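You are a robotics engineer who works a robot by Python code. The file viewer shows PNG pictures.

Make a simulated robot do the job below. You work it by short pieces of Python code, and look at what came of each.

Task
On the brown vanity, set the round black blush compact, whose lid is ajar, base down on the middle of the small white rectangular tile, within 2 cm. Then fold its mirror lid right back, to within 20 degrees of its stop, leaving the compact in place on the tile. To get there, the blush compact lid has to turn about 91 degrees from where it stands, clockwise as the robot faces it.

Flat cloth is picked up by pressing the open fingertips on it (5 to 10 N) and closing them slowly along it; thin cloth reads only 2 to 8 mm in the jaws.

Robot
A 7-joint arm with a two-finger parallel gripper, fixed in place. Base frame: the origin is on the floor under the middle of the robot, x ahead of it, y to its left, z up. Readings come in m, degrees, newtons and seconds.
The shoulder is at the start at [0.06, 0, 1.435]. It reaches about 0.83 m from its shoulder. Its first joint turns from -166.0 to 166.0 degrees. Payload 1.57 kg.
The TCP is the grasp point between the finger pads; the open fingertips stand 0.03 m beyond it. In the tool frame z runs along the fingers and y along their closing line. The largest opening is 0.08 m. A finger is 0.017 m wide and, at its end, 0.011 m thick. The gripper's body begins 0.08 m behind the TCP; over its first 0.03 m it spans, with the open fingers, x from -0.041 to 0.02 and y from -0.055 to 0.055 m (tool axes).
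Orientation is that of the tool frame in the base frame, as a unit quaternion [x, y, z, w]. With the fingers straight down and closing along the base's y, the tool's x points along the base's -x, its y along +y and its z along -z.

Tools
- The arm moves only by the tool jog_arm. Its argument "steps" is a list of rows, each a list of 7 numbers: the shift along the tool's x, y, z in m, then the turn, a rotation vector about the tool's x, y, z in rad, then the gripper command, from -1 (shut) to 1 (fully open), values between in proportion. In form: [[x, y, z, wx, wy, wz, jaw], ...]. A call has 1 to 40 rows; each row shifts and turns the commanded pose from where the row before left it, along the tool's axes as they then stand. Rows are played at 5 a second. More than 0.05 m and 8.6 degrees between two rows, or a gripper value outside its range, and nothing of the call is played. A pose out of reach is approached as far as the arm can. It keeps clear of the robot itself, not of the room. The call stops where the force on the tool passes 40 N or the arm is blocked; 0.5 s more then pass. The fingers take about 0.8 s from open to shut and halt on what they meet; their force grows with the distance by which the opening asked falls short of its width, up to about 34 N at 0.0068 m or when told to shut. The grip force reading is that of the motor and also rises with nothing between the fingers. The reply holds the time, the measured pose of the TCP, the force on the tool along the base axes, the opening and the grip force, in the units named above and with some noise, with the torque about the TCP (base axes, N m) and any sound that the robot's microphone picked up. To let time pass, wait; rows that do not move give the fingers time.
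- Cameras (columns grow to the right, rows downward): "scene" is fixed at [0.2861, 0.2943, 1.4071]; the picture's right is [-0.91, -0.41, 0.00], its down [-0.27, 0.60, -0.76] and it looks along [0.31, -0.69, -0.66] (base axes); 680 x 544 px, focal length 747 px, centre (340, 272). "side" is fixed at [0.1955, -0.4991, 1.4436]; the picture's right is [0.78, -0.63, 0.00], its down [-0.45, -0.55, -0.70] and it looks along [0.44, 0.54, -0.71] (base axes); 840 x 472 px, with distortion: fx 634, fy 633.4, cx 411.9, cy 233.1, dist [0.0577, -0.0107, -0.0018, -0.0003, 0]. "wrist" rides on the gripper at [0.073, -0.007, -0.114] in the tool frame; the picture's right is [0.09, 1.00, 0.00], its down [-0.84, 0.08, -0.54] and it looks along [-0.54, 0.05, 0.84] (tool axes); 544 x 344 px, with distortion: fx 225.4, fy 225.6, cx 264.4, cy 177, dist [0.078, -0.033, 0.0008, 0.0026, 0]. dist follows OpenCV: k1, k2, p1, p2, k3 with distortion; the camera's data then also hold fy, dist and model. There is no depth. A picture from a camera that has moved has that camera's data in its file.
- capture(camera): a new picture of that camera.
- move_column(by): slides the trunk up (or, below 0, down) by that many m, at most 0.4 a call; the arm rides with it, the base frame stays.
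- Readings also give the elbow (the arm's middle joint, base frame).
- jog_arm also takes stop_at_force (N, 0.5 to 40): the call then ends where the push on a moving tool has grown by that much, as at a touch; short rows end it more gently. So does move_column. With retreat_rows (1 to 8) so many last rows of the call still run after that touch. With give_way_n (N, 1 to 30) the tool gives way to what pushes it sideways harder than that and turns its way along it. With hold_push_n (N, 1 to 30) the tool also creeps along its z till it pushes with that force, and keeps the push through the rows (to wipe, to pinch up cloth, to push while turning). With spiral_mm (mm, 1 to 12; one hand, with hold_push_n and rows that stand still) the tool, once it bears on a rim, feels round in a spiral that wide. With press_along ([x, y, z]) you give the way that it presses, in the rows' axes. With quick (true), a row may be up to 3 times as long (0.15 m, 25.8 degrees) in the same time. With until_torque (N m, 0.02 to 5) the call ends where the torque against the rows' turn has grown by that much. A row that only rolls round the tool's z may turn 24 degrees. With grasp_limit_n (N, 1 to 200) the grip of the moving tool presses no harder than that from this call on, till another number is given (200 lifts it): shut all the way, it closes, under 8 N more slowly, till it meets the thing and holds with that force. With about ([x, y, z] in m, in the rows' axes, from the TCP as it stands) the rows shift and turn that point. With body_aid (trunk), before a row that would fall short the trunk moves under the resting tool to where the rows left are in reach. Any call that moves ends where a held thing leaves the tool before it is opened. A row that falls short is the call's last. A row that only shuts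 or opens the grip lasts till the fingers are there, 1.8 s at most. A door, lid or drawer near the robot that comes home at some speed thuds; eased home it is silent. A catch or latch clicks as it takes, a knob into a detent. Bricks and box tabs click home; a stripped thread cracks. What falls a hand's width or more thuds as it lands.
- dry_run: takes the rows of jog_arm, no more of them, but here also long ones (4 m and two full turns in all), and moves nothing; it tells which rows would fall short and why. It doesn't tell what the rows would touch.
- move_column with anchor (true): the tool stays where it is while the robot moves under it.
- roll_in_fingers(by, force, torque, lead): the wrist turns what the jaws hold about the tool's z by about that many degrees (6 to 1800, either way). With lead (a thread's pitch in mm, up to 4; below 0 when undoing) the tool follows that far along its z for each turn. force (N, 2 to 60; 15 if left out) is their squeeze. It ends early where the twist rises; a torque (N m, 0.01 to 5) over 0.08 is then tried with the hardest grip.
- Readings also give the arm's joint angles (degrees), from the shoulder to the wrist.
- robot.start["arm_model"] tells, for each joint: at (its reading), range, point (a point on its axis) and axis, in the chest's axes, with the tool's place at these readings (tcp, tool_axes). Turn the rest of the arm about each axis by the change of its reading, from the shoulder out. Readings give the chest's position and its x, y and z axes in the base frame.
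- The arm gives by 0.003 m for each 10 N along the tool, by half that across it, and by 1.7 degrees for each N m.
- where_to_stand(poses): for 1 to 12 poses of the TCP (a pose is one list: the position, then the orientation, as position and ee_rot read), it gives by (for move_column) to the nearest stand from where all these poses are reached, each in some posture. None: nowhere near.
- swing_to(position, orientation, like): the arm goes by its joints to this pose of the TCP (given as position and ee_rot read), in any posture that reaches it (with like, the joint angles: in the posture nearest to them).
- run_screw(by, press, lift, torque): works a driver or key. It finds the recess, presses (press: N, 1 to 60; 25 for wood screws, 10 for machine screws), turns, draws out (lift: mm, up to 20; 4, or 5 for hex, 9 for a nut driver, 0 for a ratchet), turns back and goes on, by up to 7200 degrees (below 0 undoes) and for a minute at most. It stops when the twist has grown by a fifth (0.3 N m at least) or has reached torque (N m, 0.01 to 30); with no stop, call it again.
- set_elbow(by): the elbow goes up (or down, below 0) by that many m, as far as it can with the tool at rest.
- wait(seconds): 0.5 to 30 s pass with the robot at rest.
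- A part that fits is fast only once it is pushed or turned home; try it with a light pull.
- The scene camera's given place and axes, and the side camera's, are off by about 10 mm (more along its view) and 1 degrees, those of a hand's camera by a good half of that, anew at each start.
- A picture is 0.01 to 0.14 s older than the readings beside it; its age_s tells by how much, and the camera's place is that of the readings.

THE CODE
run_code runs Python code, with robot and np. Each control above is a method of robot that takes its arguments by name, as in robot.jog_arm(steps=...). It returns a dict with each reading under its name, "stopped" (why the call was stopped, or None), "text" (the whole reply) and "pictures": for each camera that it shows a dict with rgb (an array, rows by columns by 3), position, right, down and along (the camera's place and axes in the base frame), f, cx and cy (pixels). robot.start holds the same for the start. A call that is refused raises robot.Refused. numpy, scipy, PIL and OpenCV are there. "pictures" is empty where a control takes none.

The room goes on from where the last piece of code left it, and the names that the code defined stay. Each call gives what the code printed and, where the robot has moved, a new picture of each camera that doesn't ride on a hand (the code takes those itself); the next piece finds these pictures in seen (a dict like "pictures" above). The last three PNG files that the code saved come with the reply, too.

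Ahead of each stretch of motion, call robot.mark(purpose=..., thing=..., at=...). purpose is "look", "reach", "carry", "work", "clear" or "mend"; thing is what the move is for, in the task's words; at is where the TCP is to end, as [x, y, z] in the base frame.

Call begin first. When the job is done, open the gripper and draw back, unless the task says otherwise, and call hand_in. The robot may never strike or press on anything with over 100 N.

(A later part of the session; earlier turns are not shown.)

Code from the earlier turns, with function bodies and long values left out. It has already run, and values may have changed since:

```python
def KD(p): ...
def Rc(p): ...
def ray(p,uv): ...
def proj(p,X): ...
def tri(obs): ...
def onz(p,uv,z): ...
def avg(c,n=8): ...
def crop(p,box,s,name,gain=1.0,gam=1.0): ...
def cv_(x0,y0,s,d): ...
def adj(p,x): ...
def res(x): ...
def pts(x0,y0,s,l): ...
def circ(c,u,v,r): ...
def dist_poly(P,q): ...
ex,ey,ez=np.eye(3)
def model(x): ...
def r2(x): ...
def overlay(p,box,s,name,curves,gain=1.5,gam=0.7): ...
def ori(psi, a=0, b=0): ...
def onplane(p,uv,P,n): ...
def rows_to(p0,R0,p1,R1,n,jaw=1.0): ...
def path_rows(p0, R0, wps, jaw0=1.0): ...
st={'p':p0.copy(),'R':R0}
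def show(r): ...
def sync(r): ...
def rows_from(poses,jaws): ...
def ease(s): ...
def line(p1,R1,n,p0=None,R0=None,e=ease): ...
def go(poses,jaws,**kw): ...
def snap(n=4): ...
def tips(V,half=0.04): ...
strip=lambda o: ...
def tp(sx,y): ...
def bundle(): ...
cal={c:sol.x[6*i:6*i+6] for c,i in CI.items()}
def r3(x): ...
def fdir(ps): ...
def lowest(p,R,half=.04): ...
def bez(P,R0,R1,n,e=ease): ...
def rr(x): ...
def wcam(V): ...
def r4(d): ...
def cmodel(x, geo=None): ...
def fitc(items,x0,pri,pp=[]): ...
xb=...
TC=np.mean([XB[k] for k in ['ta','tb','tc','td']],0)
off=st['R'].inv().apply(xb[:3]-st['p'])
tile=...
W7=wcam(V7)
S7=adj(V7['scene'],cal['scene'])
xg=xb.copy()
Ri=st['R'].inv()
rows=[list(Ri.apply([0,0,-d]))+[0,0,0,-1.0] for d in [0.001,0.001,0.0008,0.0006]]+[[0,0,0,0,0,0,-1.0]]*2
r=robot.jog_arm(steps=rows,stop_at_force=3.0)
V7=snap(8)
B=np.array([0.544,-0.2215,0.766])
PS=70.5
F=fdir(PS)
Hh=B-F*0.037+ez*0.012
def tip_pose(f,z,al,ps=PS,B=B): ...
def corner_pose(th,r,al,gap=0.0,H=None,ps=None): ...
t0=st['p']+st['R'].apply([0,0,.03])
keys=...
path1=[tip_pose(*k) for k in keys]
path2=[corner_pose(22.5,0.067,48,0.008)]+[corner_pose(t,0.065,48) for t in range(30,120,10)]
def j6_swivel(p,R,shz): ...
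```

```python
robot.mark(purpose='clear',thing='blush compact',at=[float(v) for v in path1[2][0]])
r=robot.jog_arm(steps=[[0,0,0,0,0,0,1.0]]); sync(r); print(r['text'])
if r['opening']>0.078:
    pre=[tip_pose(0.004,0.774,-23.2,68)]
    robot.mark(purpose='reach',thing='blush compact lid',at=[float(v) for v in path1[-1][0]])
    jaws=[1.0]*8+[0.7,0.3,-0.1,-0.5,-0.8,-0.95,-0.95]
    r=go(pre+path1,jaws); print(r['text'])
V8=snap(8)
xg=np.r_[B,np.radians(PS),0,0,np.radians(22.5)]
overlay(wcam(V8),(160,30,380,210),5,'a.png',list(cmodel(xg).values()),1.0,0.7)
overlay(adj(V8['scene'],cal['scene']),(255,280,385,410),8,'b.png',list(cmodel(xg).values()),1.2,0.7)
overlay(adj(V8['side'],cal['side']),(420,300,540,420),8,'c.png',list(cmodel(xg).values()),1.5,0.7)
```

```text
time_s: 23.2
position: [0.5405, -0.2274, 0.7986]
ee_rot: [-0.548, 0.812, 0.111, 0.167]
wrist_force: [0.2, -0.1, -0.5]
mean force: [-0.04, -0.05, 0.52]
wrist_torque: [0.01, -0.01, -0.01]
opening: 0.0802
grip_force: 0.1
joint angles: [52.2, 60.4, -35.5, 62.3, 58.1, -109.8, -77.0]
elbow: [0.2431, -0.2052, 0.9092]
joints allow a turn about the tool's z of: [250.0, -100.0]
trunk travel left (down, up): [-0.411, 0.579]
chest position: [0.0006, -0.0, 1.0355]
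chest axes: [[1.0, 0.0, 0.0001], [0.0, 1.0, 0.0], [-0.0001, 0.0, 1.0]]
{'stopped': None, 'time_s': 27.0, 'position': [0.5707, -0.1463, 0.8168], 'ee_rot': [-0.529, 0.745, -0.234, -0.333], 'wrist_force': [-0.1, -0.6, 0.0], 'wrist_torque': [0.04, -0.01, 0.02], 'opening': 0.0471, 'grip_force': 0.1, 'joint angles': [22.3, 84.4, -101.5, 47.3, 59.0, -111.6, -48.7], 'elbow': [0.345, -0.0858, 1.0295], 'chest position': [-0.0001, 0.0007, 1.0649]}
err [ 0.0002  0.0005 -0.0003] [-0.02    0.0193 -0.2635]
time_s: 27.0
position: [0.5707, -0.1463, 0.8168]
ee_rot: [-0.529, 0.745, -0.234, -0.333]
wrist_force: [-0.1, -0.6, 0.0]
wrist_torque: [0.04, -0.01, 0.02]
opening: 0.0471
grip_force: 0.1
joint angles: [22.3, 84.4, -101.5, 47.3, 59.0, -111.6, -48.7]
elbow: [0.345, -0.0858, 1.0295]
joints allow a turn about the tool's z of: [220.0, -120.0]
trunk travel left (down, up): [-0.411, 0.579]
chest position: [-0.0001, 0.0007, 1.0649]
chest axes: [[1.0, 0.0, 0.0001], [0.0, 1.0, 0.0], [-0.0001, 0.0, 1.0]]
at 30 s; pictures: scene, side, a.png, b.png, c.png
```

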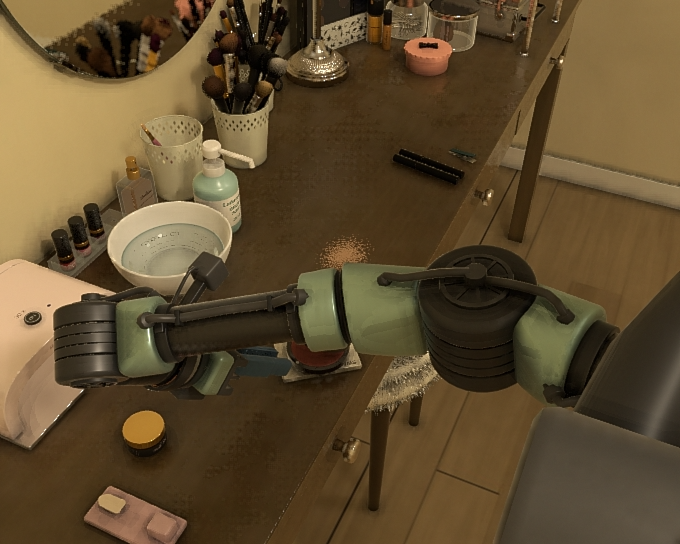

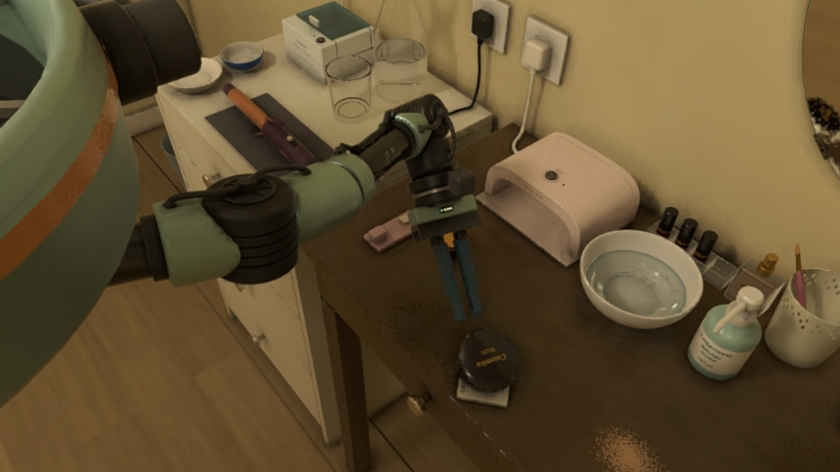

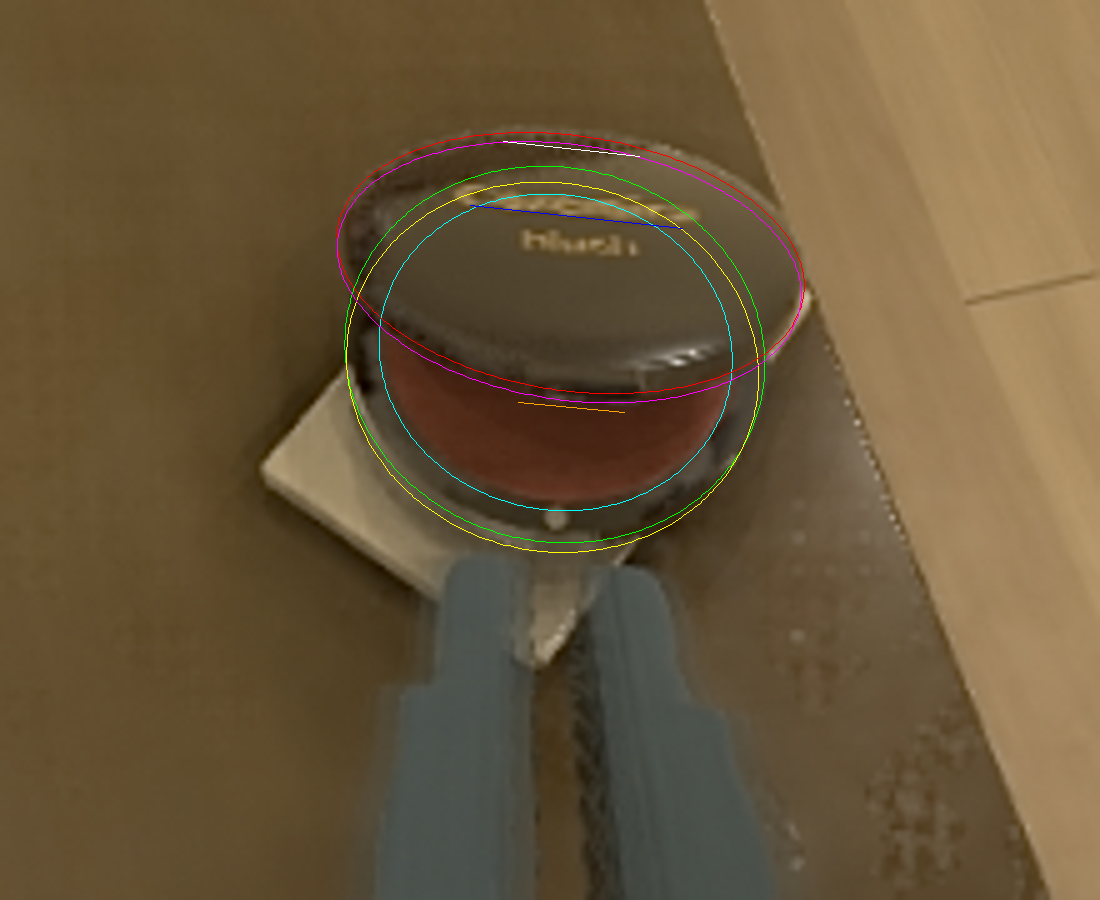

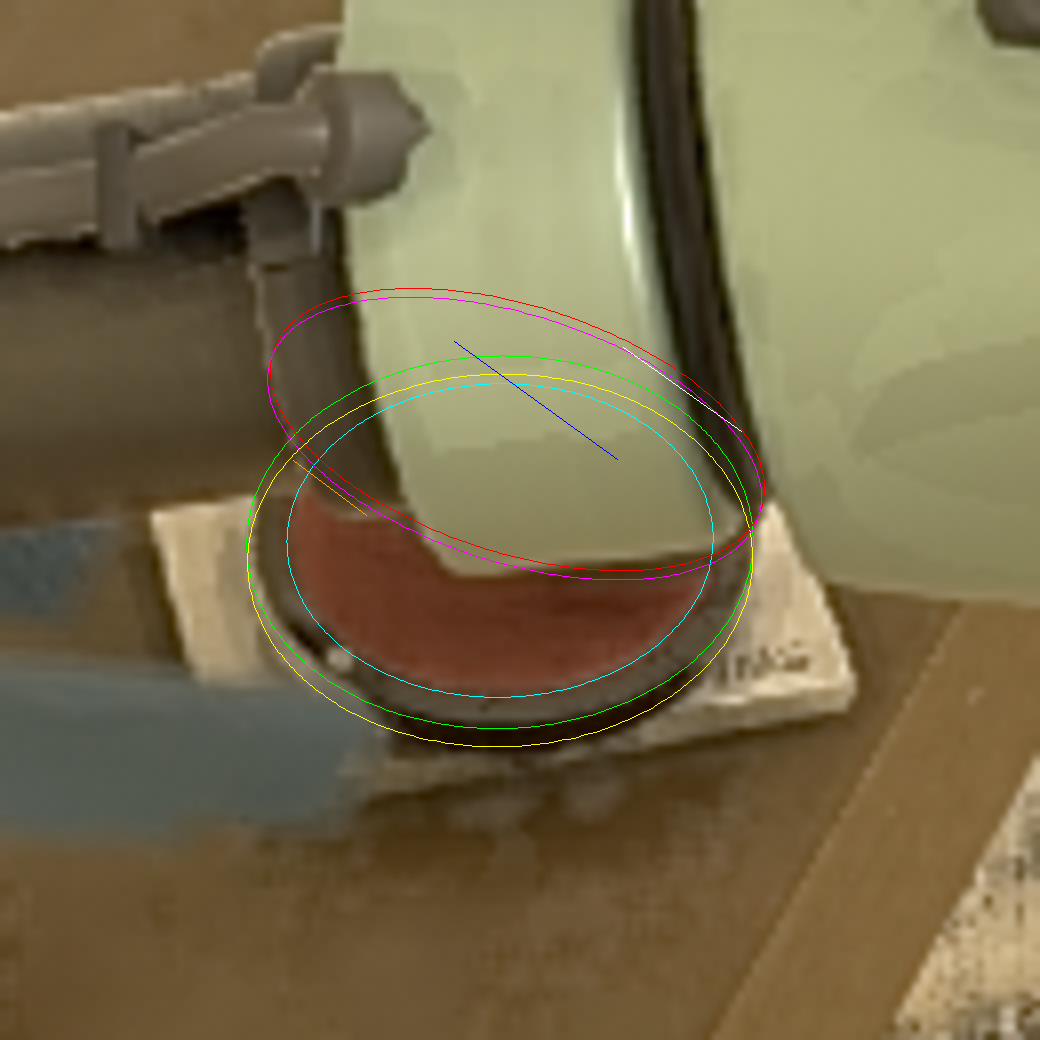

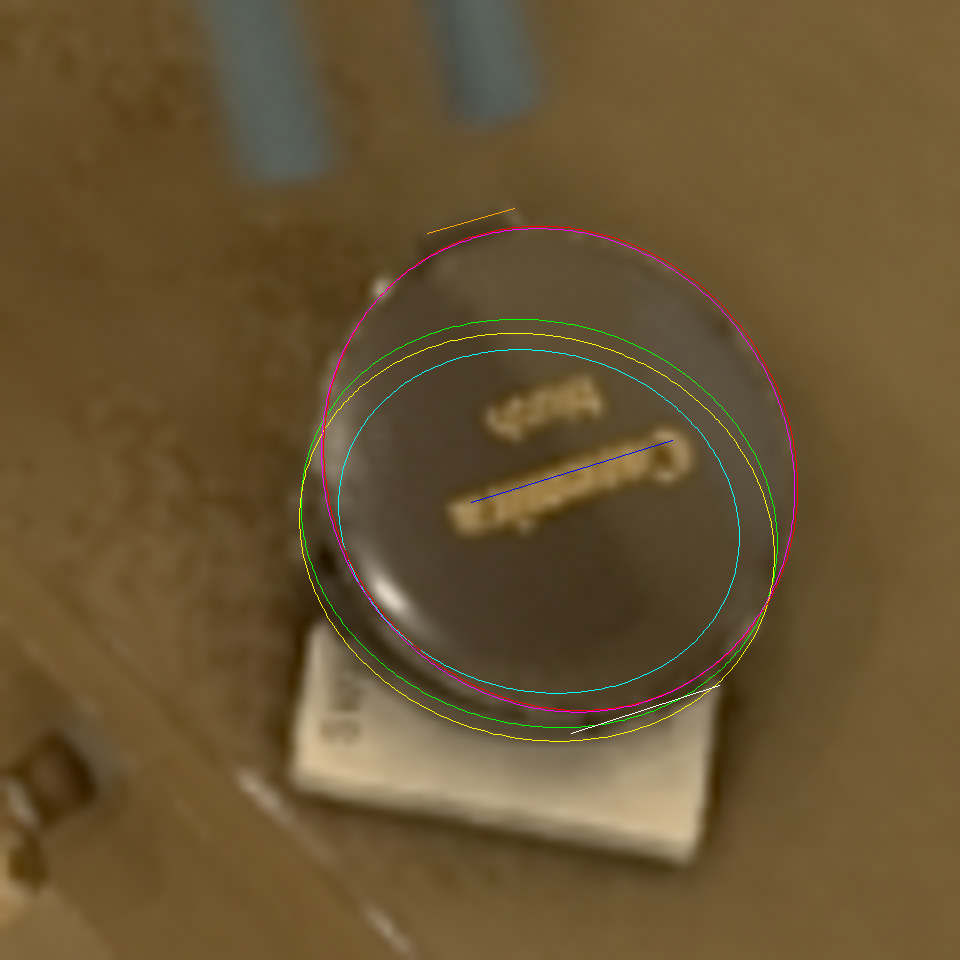

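```python
V8=snap(8)
W8=wcam(V8);S8=adj(V8['scene'],cal['scene']);D8=adj(V8['side'],cal['side'])
xd=fitc([(W8,'pan',pts(160,30,5,[(381,345),(398,410),(440,460),(500,493),(560,502),(630,492),(690,455),(725,400)])),
 (W8,'low',pts(160,30,5,[(400,332),(470,372),(680,397),(740,376)])),
 (W8,'lid',pts(160,30,5,[(338,240),(370,180),(440,140),(530,126),(640,138),(720,172),(780,225)])),
 (D8,'lid',pts(420,300,8,[(335,370),(380,285),(600,235),(690,280),(760,360),(797,470),(785,570)])),
 (S8,'pan',pts(255,280,8,[(290,530),(308,600),(370,658),(450,688),(520,693),(600,678),(670,630)]))],xg,np.array([.005,.005,.002,.2,.02,.02,.3]),
 [(W8,'tab',pts(160,30,5,[(525,385),(642,395)]))])
overlay(W8,(180,30,360,180),7,'a.png',list(cmodel(xd).values())+tips(V8,0.001),1.0,0.6)
crop(V8['wrist'],(180,30,360,180),7,'b.png',1.2,0.55)
```

```text
pos [ 0.5438 -0.2221  0.7668] yaw,pitch,roll,lid [71.6366  0.2121 -0.9491 21.9567] rms 1.0405588496140379
at 30 s; pictures: a.png, b.png
```

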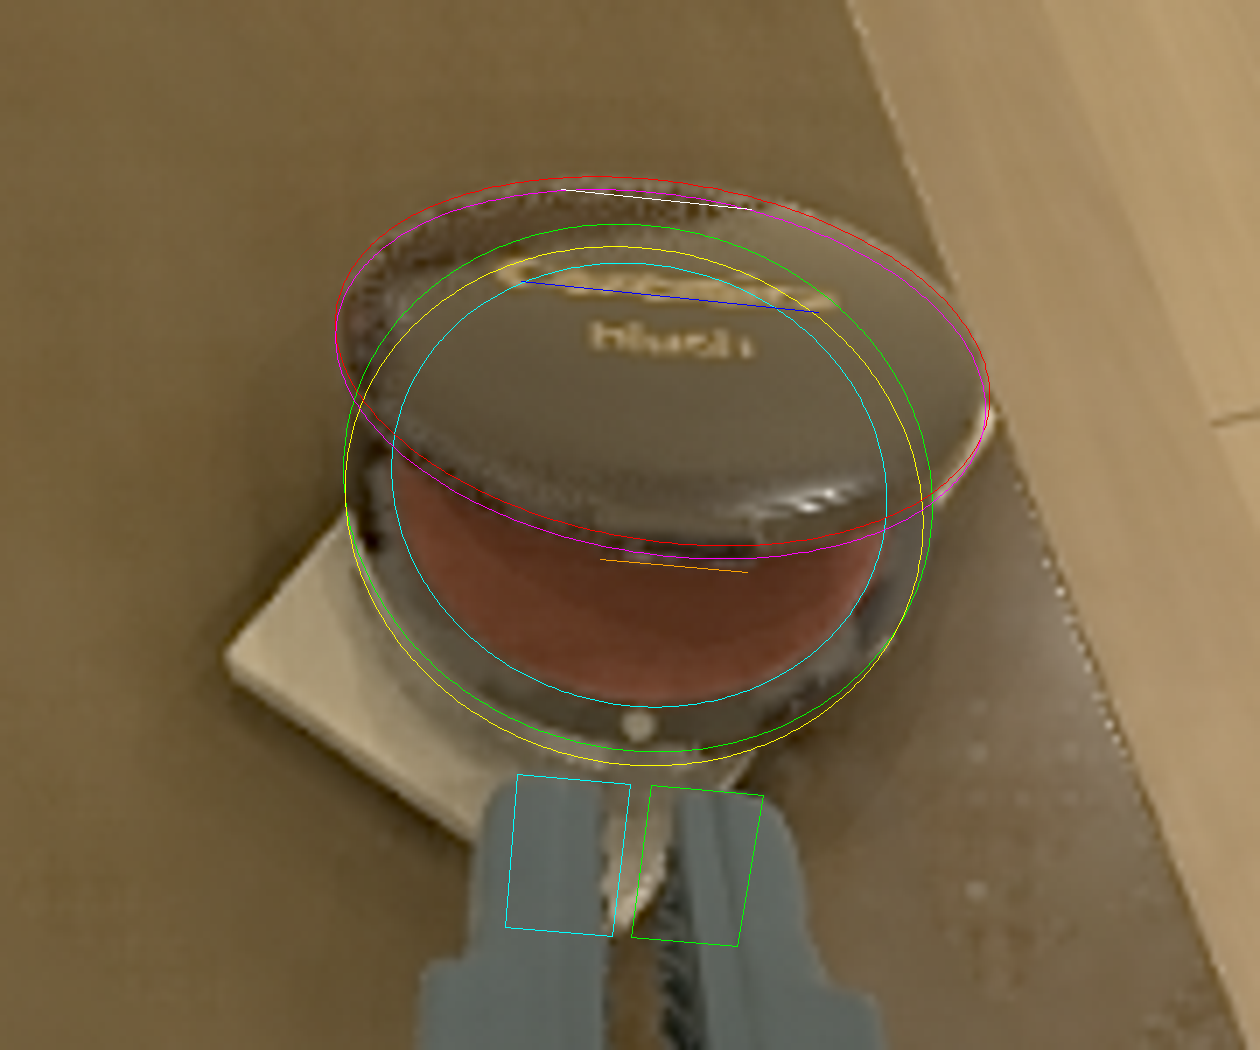

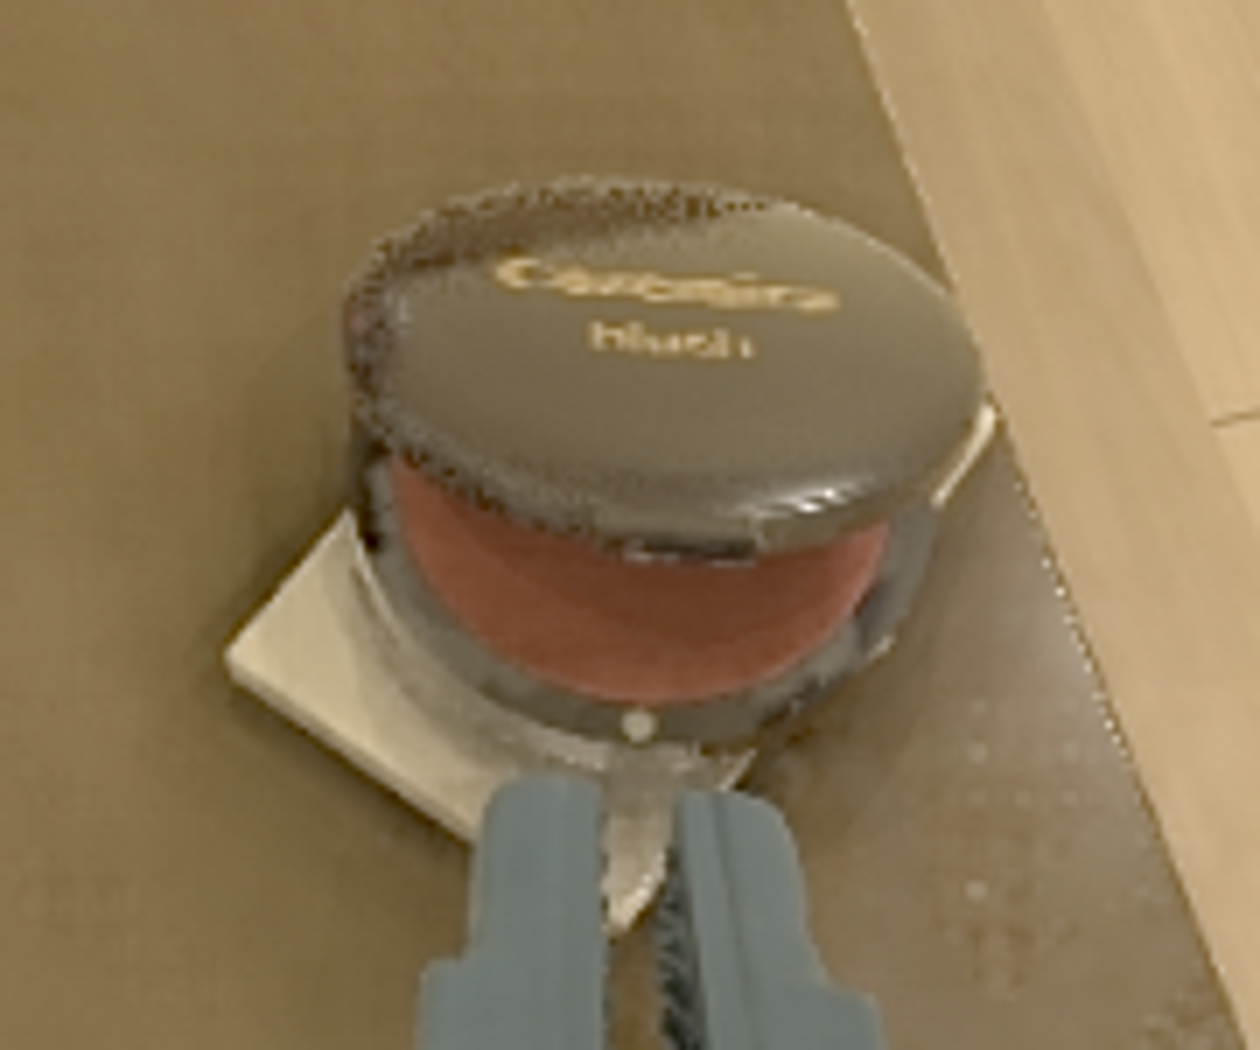

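```python
B=np.array([0.5438,-0.2221,0.7665]); PS=71.0; F=fdir(PS); Hh=B-F*0.037+ez*0.012
def cfz(f,z,al=48):
    R=ori(PS,-al,0); t=B+F*f; return (np.array([t[0],t[1],z])-R.apply([0.0085,0,0.03]),R)
ins=[cfz(0.048,0.8012),cfz(0.042,0.7985),cfz(0.035,0.7962),cfz(0.029,0.7952),cfz(0.0258,0.7962)]
arc=[corner_pose(t,0.065,48) for t in [19,22,25.5,29.5,34,39,44,49,53.5,57.5,60]]
endp=corner_pose(116,0.065,48)[0]
d=robot.dry_run(steps=rows_from(ins+arc+[corner_pose(t,0.065,48) for t in range(65,121,5)],-0.95));print(d['text'])
if 'every row' in d['text']:
    robot.mark(purpose='work',thing='blush compact lid',at=[float(v) for v in endp])
    r=go(ins+arc,-0.95)
V9=snap(6)
xg=np.r_[B,np.radians(PS),0,0,np.radians(60)]
overlay(wcam(V9),(150,70,390,270),5,'a.png',list(cmodel(xg).values()),1.0,0.7)
overlay(adj(V9['scene'],cal['scene']),(255,280,385,410),8,'b.png',list(cmodel(xg).values()),1.2,0.7)
overlay(adj(V9['side'],cal['side']),(420,300,540,420),8,'c.png',list(cmodel(xg).values()),1.5,0.7)
```

```text
every row is in reach
{'stopped': None, 'time_s': 33.1, 'position': [0.5512, -0.2001, 0.8464], 'ee_rot': [-0.532, 0.744, -0.236, -0.328], 'wrist_force': [0.3, -0.2, 0.1], 'wrist_torque': [-0.02, -0.01, 0.0], 'opening': 0.002, 'grip_force': 0.1, 'joint angles': [32.9, 89.5, -107.4, 59.0, 64.4, -108.5, -47.3], 'elbow': [0.3282, -0.1386, 1.0747], 'chest position': [0.0004, 0.0004, 1.0856]}
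err [-0.0002 -0.0002 -0.0021] [ 0.2236 -0.3294 -0.0342]
at 33 s; pictures: scene, side, a.png, b.png, c.png
```

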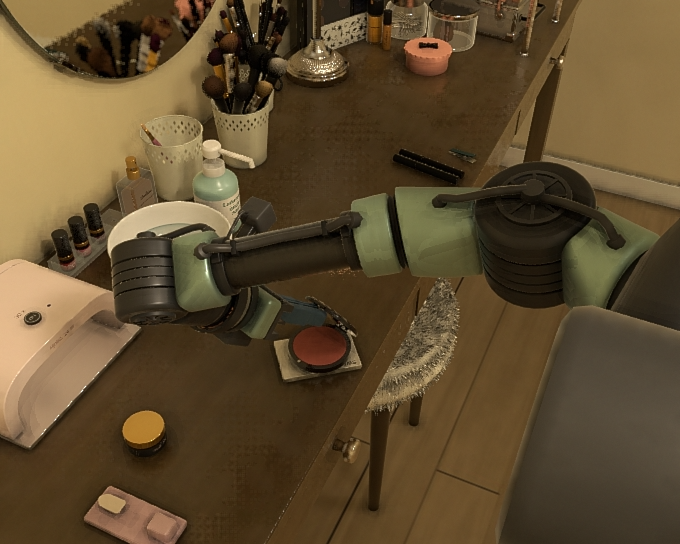

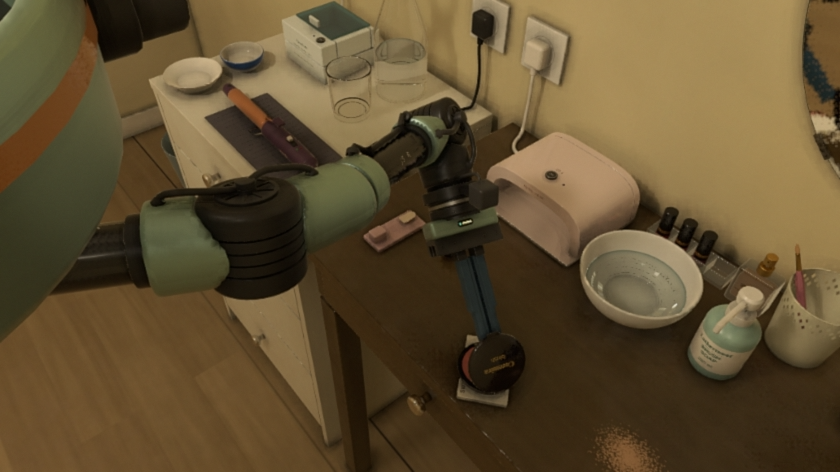

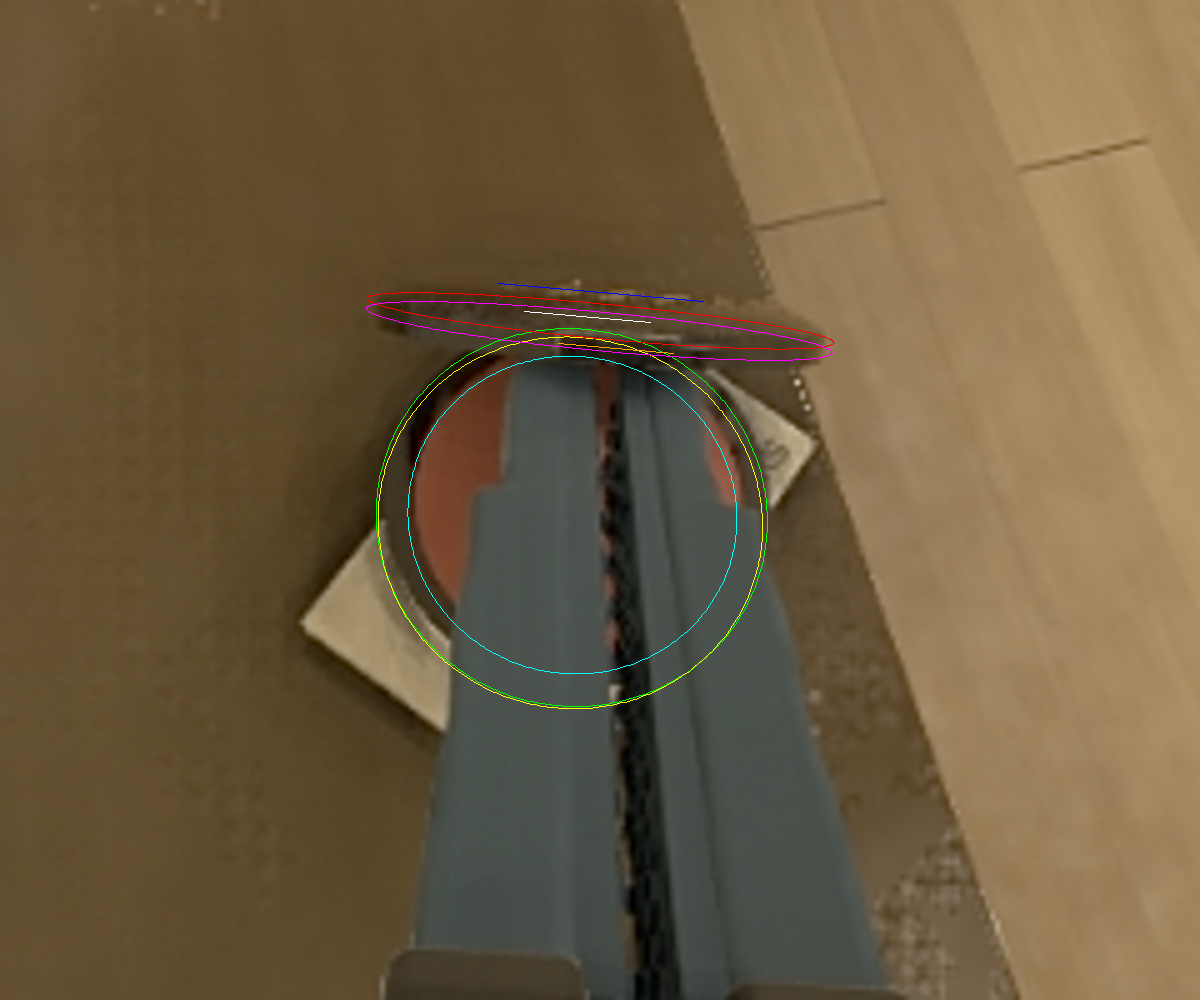

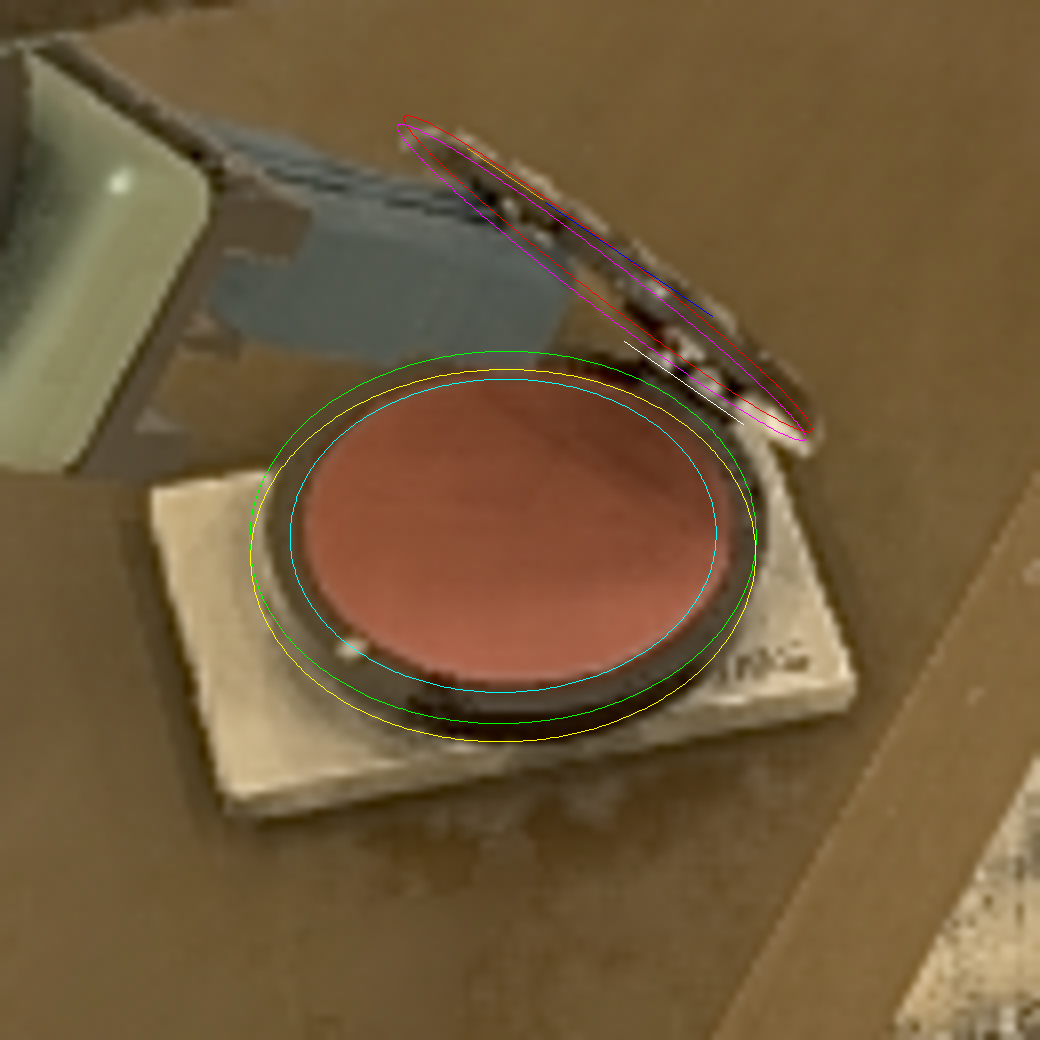

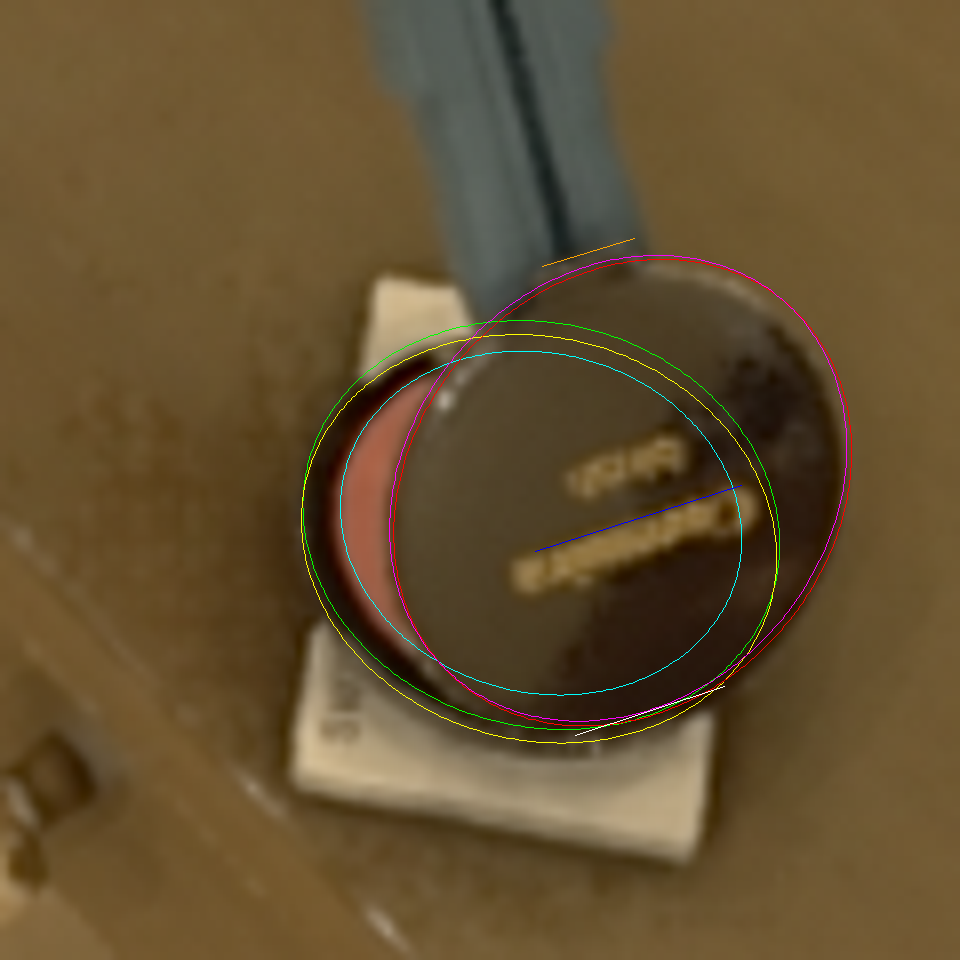

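```python
W9=wcam(V9);S9=adj(V9['scene'],cal['scene']);D9=adj(V9['side'],cal['side'])
xe=fitc([(S9,'pan',pts(255,280,8,[(303,520),(320,460),(380,405),(460,380),(540,378),(640,405),(710,465),(730,540),(700,615),(620,668),(520,685),(430,672),(340,615)])),
 (D9,'pan',pts(420,300,8,[(425,378),(365,430),(337,510),(352,590),(400,650)])),
 (D9,'lid',pts(420,300,8,[(460,365),(415,450),(395,540),(410,630),(680,265),(770,295),(830,370),(843,470),(815,580),(750,675)])),
 (W9,'pan',pts(150,70,5,[(460,385),(420,450),(414,520),(440,585),(742,495)]))],xg,np.array([.005,.005,.001,.2,.02,.02,.3]),
 [(S9,'tab',pts(255,280,8,[(462,170),(535,225)]))])
c=st['p']+st['R'].apply([.0085,0,.03]); H2=xe[:3]-F*0.037+ez*0.012; v=c-H2
print('corner r,ang',np.hypot(v@F,v[2]),np.degrees(np.arctan2(v[2],v@F)),'lat',v@np.cross(ez,F),'off tile centre',xe[:2]-TC[:2])
overlay(S9,(255,280,385,410),8,'b.png',list(cmodel(xe).values())+tips(V9,.001),1.2,0.7)
```

```text
pos [ 0.5425 -0.2234  0.7669] yaw,pitch,roll,lid [74.3963  1.293  -0.6887 55.8828] rms 0.6867415207060774
corner r,ang 0.06338721993844841 57.6339356295485 lat -0.0007791894820900776 off tile centre [-0.0017 -0.0025]
at 33 s; pictures: b.png
```

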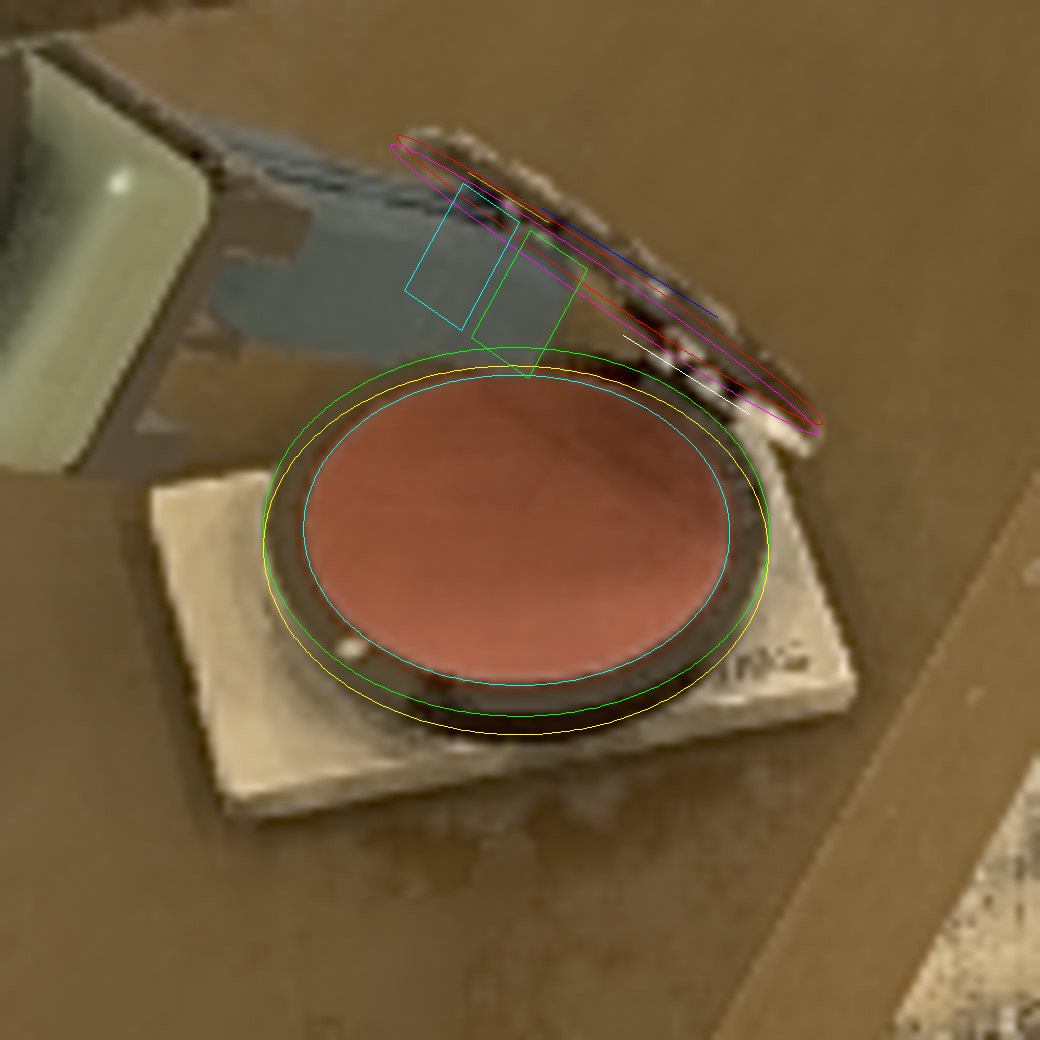

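```python
Hh=H2.copy(); Hh[2]=0.7785
angs=[60,63.5,67.5,72,76.5,81,85.5,90,94.5,99,103,106.5,109.5,111.5]
rs=np.interp(angs,[58,112],[0.0637,0.0615])
arc2=[corner_pose(t,r_,48,H=Hh+np.cross(ez,F)*-0.0005) for t,r_ in zip(angs,rs)]
r=go(arc2,-0.95)
V10=snap(6)
xg=np.r_[xe[:3],np.radians(72),0,0,np.radians(110)]
overlay(wcam(V10),(150,110,390,310),5,'a.png',list(cmodel(xg).values()),1.0,0.7)
overlay(adj(V10['scene'],cal['scene']),(265,265,395,395),8,'b.png',list(cmodel(xg).values()),1.2,0.7)
overlay(adj(V10['side'],cal['side']),(440,315,560,435),8,'c.png',list(cmodel(xg).values()),1.5,0.7)
```

```text
{'stopped': None, 'time_s': 36.2, 'position': [0.5332, -0.2526, 0.8517], 'ee_rot': [-0.528, 0.744, -0.238, -0.333], 'wrist_force': [-0.3, -0.2, 0.1], 'wrist_torque': [-0.01, 0.02, -0.01], 'opening': 0.002, 'grip_force': 0.0, 'joint angles': [40.6, 90.5, -107.8, 63.5, 62.3, -106.9, -49.5], 'elbow': [0.3057, -0.1747, 1.0782], 'chest position': [0.0004, 0.0004, 1.0856]}
err [0.0005 0.0008 0.0022] [-0.0617  0.3266  0.2472]
at 36 s; pictures: scene, side, a.png, b.png, c.png
```

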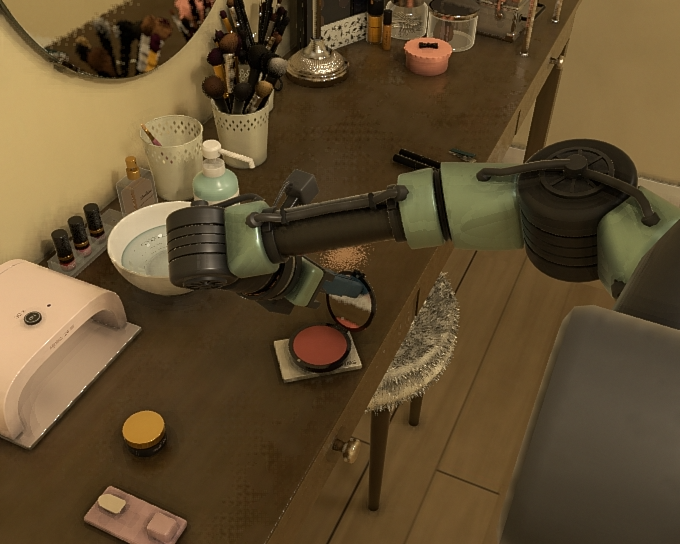

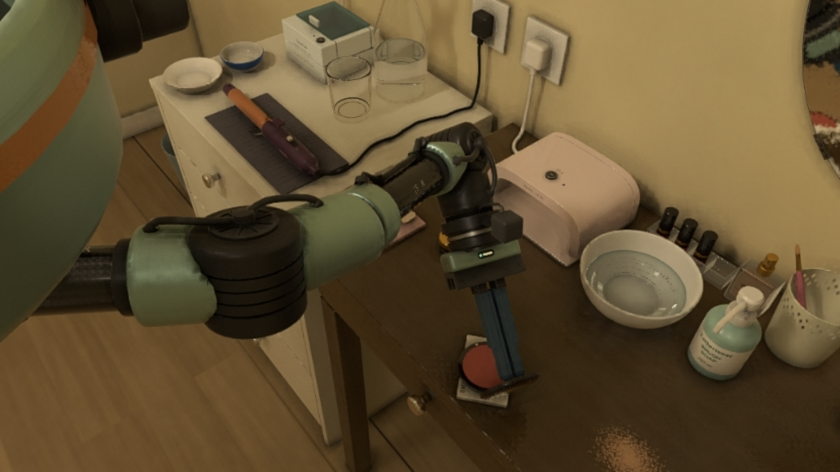

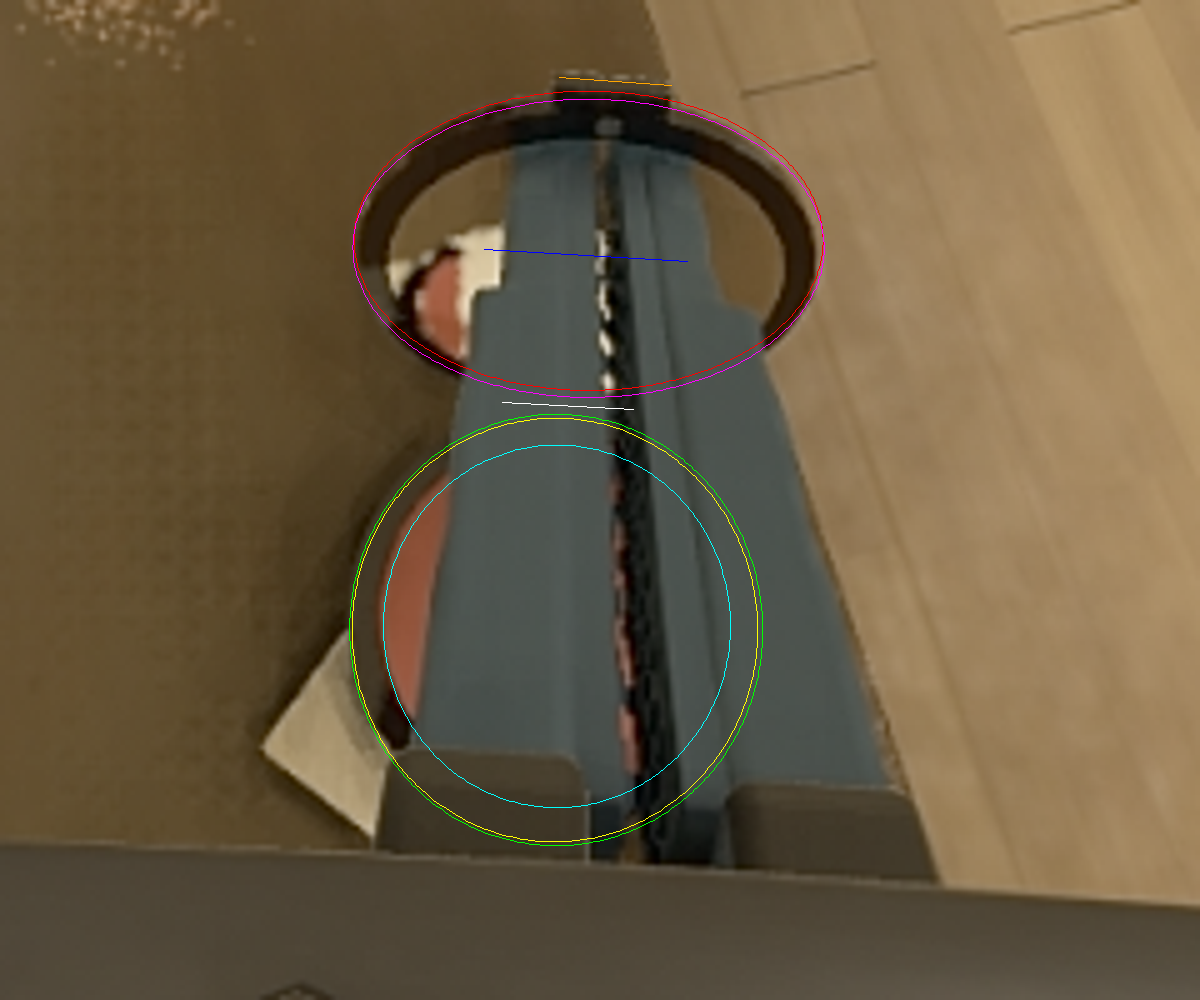

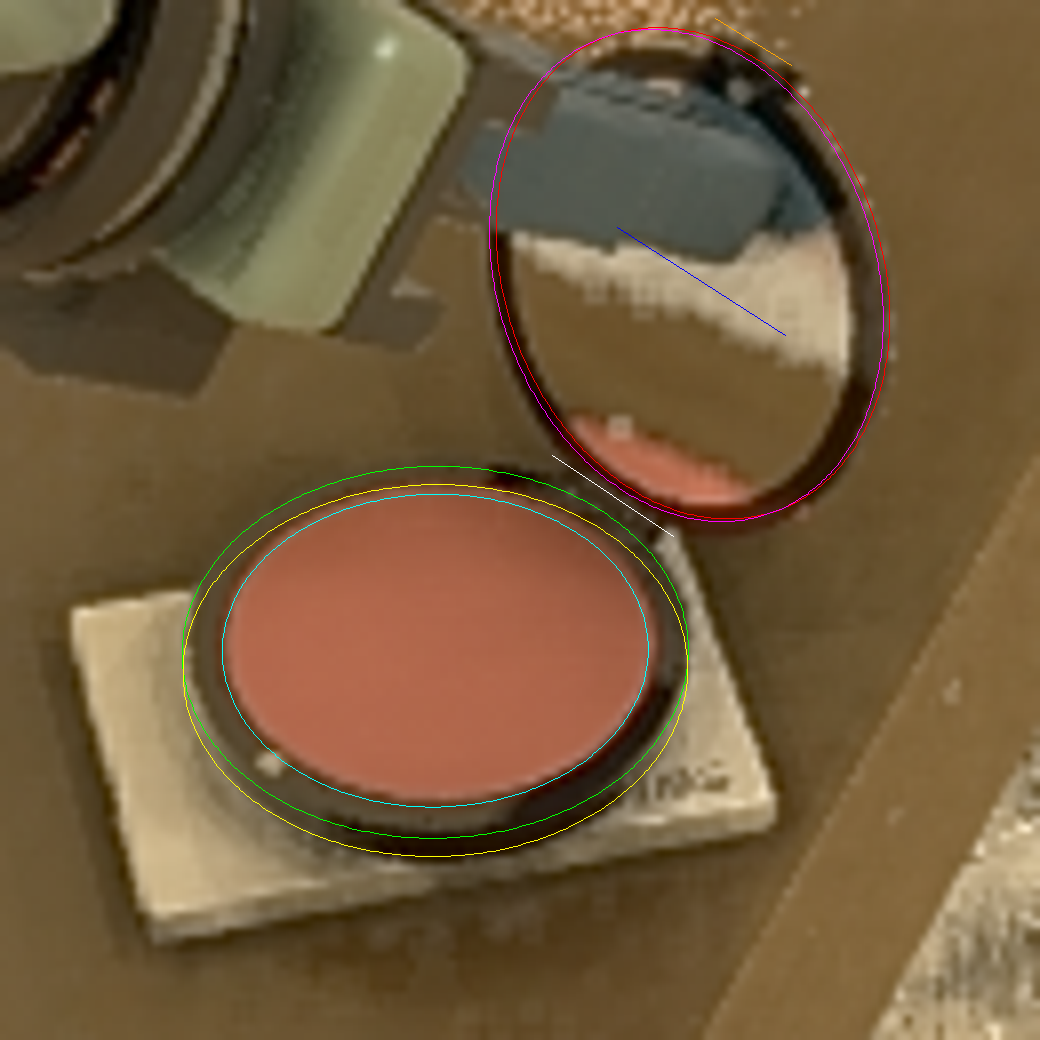

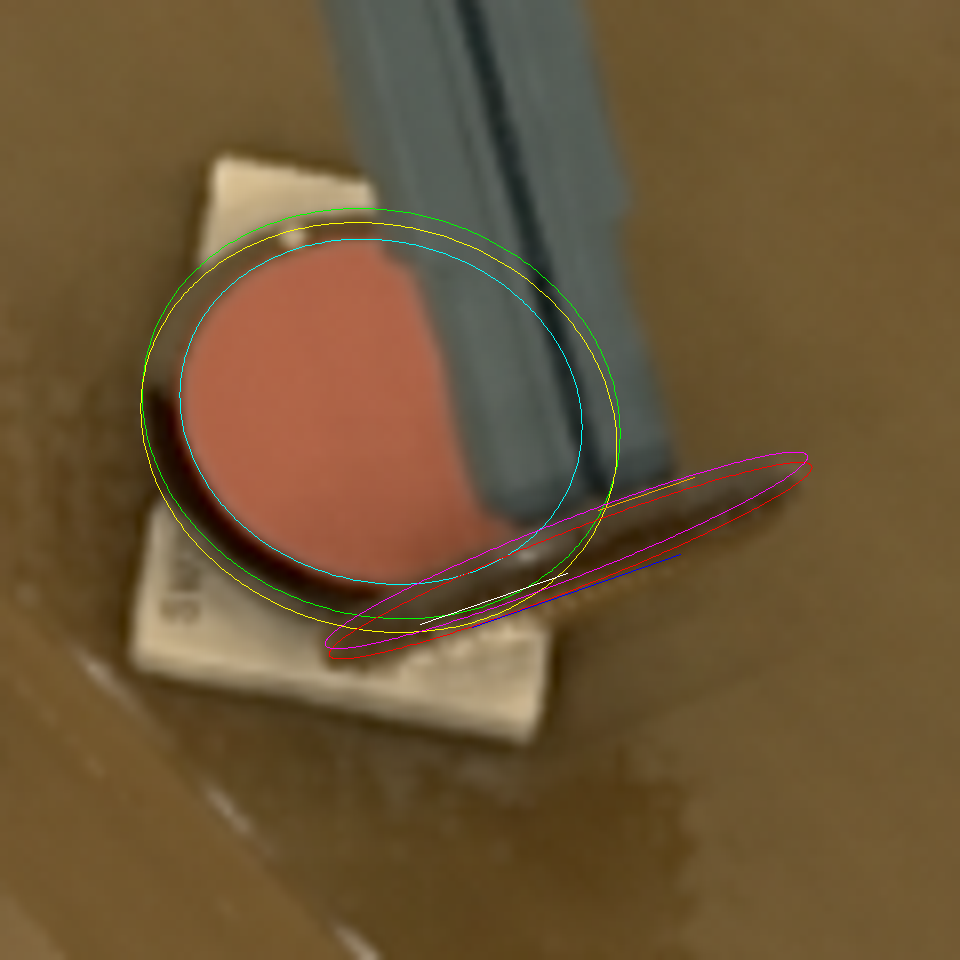

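```python
c=st['p']+st['R'].apply([.0085,0,.03]); v=c-Hh; a0=np.degrees(np.arctan2(v[2],v@F)); r0=np.hypot(v@F,v[2]); print(a0,r0)
angs=[a0+2,a0+4.5,a0+7,a0+9.5,a0+11.5,a0+12.5]
arc3=[corner_pose(t,r0-0.0001*i,48,H=Hh+np.cross(ez,F)*-0.0005) for i,t in enumerate(angs)]
r=go(arc3,-0.95)
V11=snap(6)
xg=np.r_[xe[:3],np.radians(72),0,0,np.radians(121)]
overlay(wcam(V11),(150,110,390,310),5,'a.png',list(cmodel(xg).values()),1.0,0.7)
overlay(adj(V11['scene'],cal['scene']),(265,265,395,395),8,'b.png',list(cmodel(xg).values()),1.2,0.7)
overlay(adj(V11['side'],cal['side']),(440,315,560,435),8,'c.png',list(cmodel(xg).values()),1.5,0.7)
```

```text
110.026446350628 0.06343828086332341
{'stopped': None, 'time_s': 37.5, 'position': [0.5285, -0.265, 0.8451], 'ee_rot': [-0.532, 0.742, -0.235, -0.332], 'wrist_force': [-0.1, 0.4, -0.5], 'wrist_torque': [0.02, 0.01, 0.03], 'opening': 0.002, 'grip_force': 0.0, 'joint angles': [42.2, 90.0, -108.1, 63.9, 61.6, -105.6, -50.5], 'elbow': [0.2995, -0.1808, 1.0759], 'chest position': [0.0004, 0.0004, 1.0856]}
err [-0.0005 -0.0009 -0.0002] [-0.0507  0.0266 -0.3022]
at 38 s; pictures: scene, side, a.png, b.png, c.png
```

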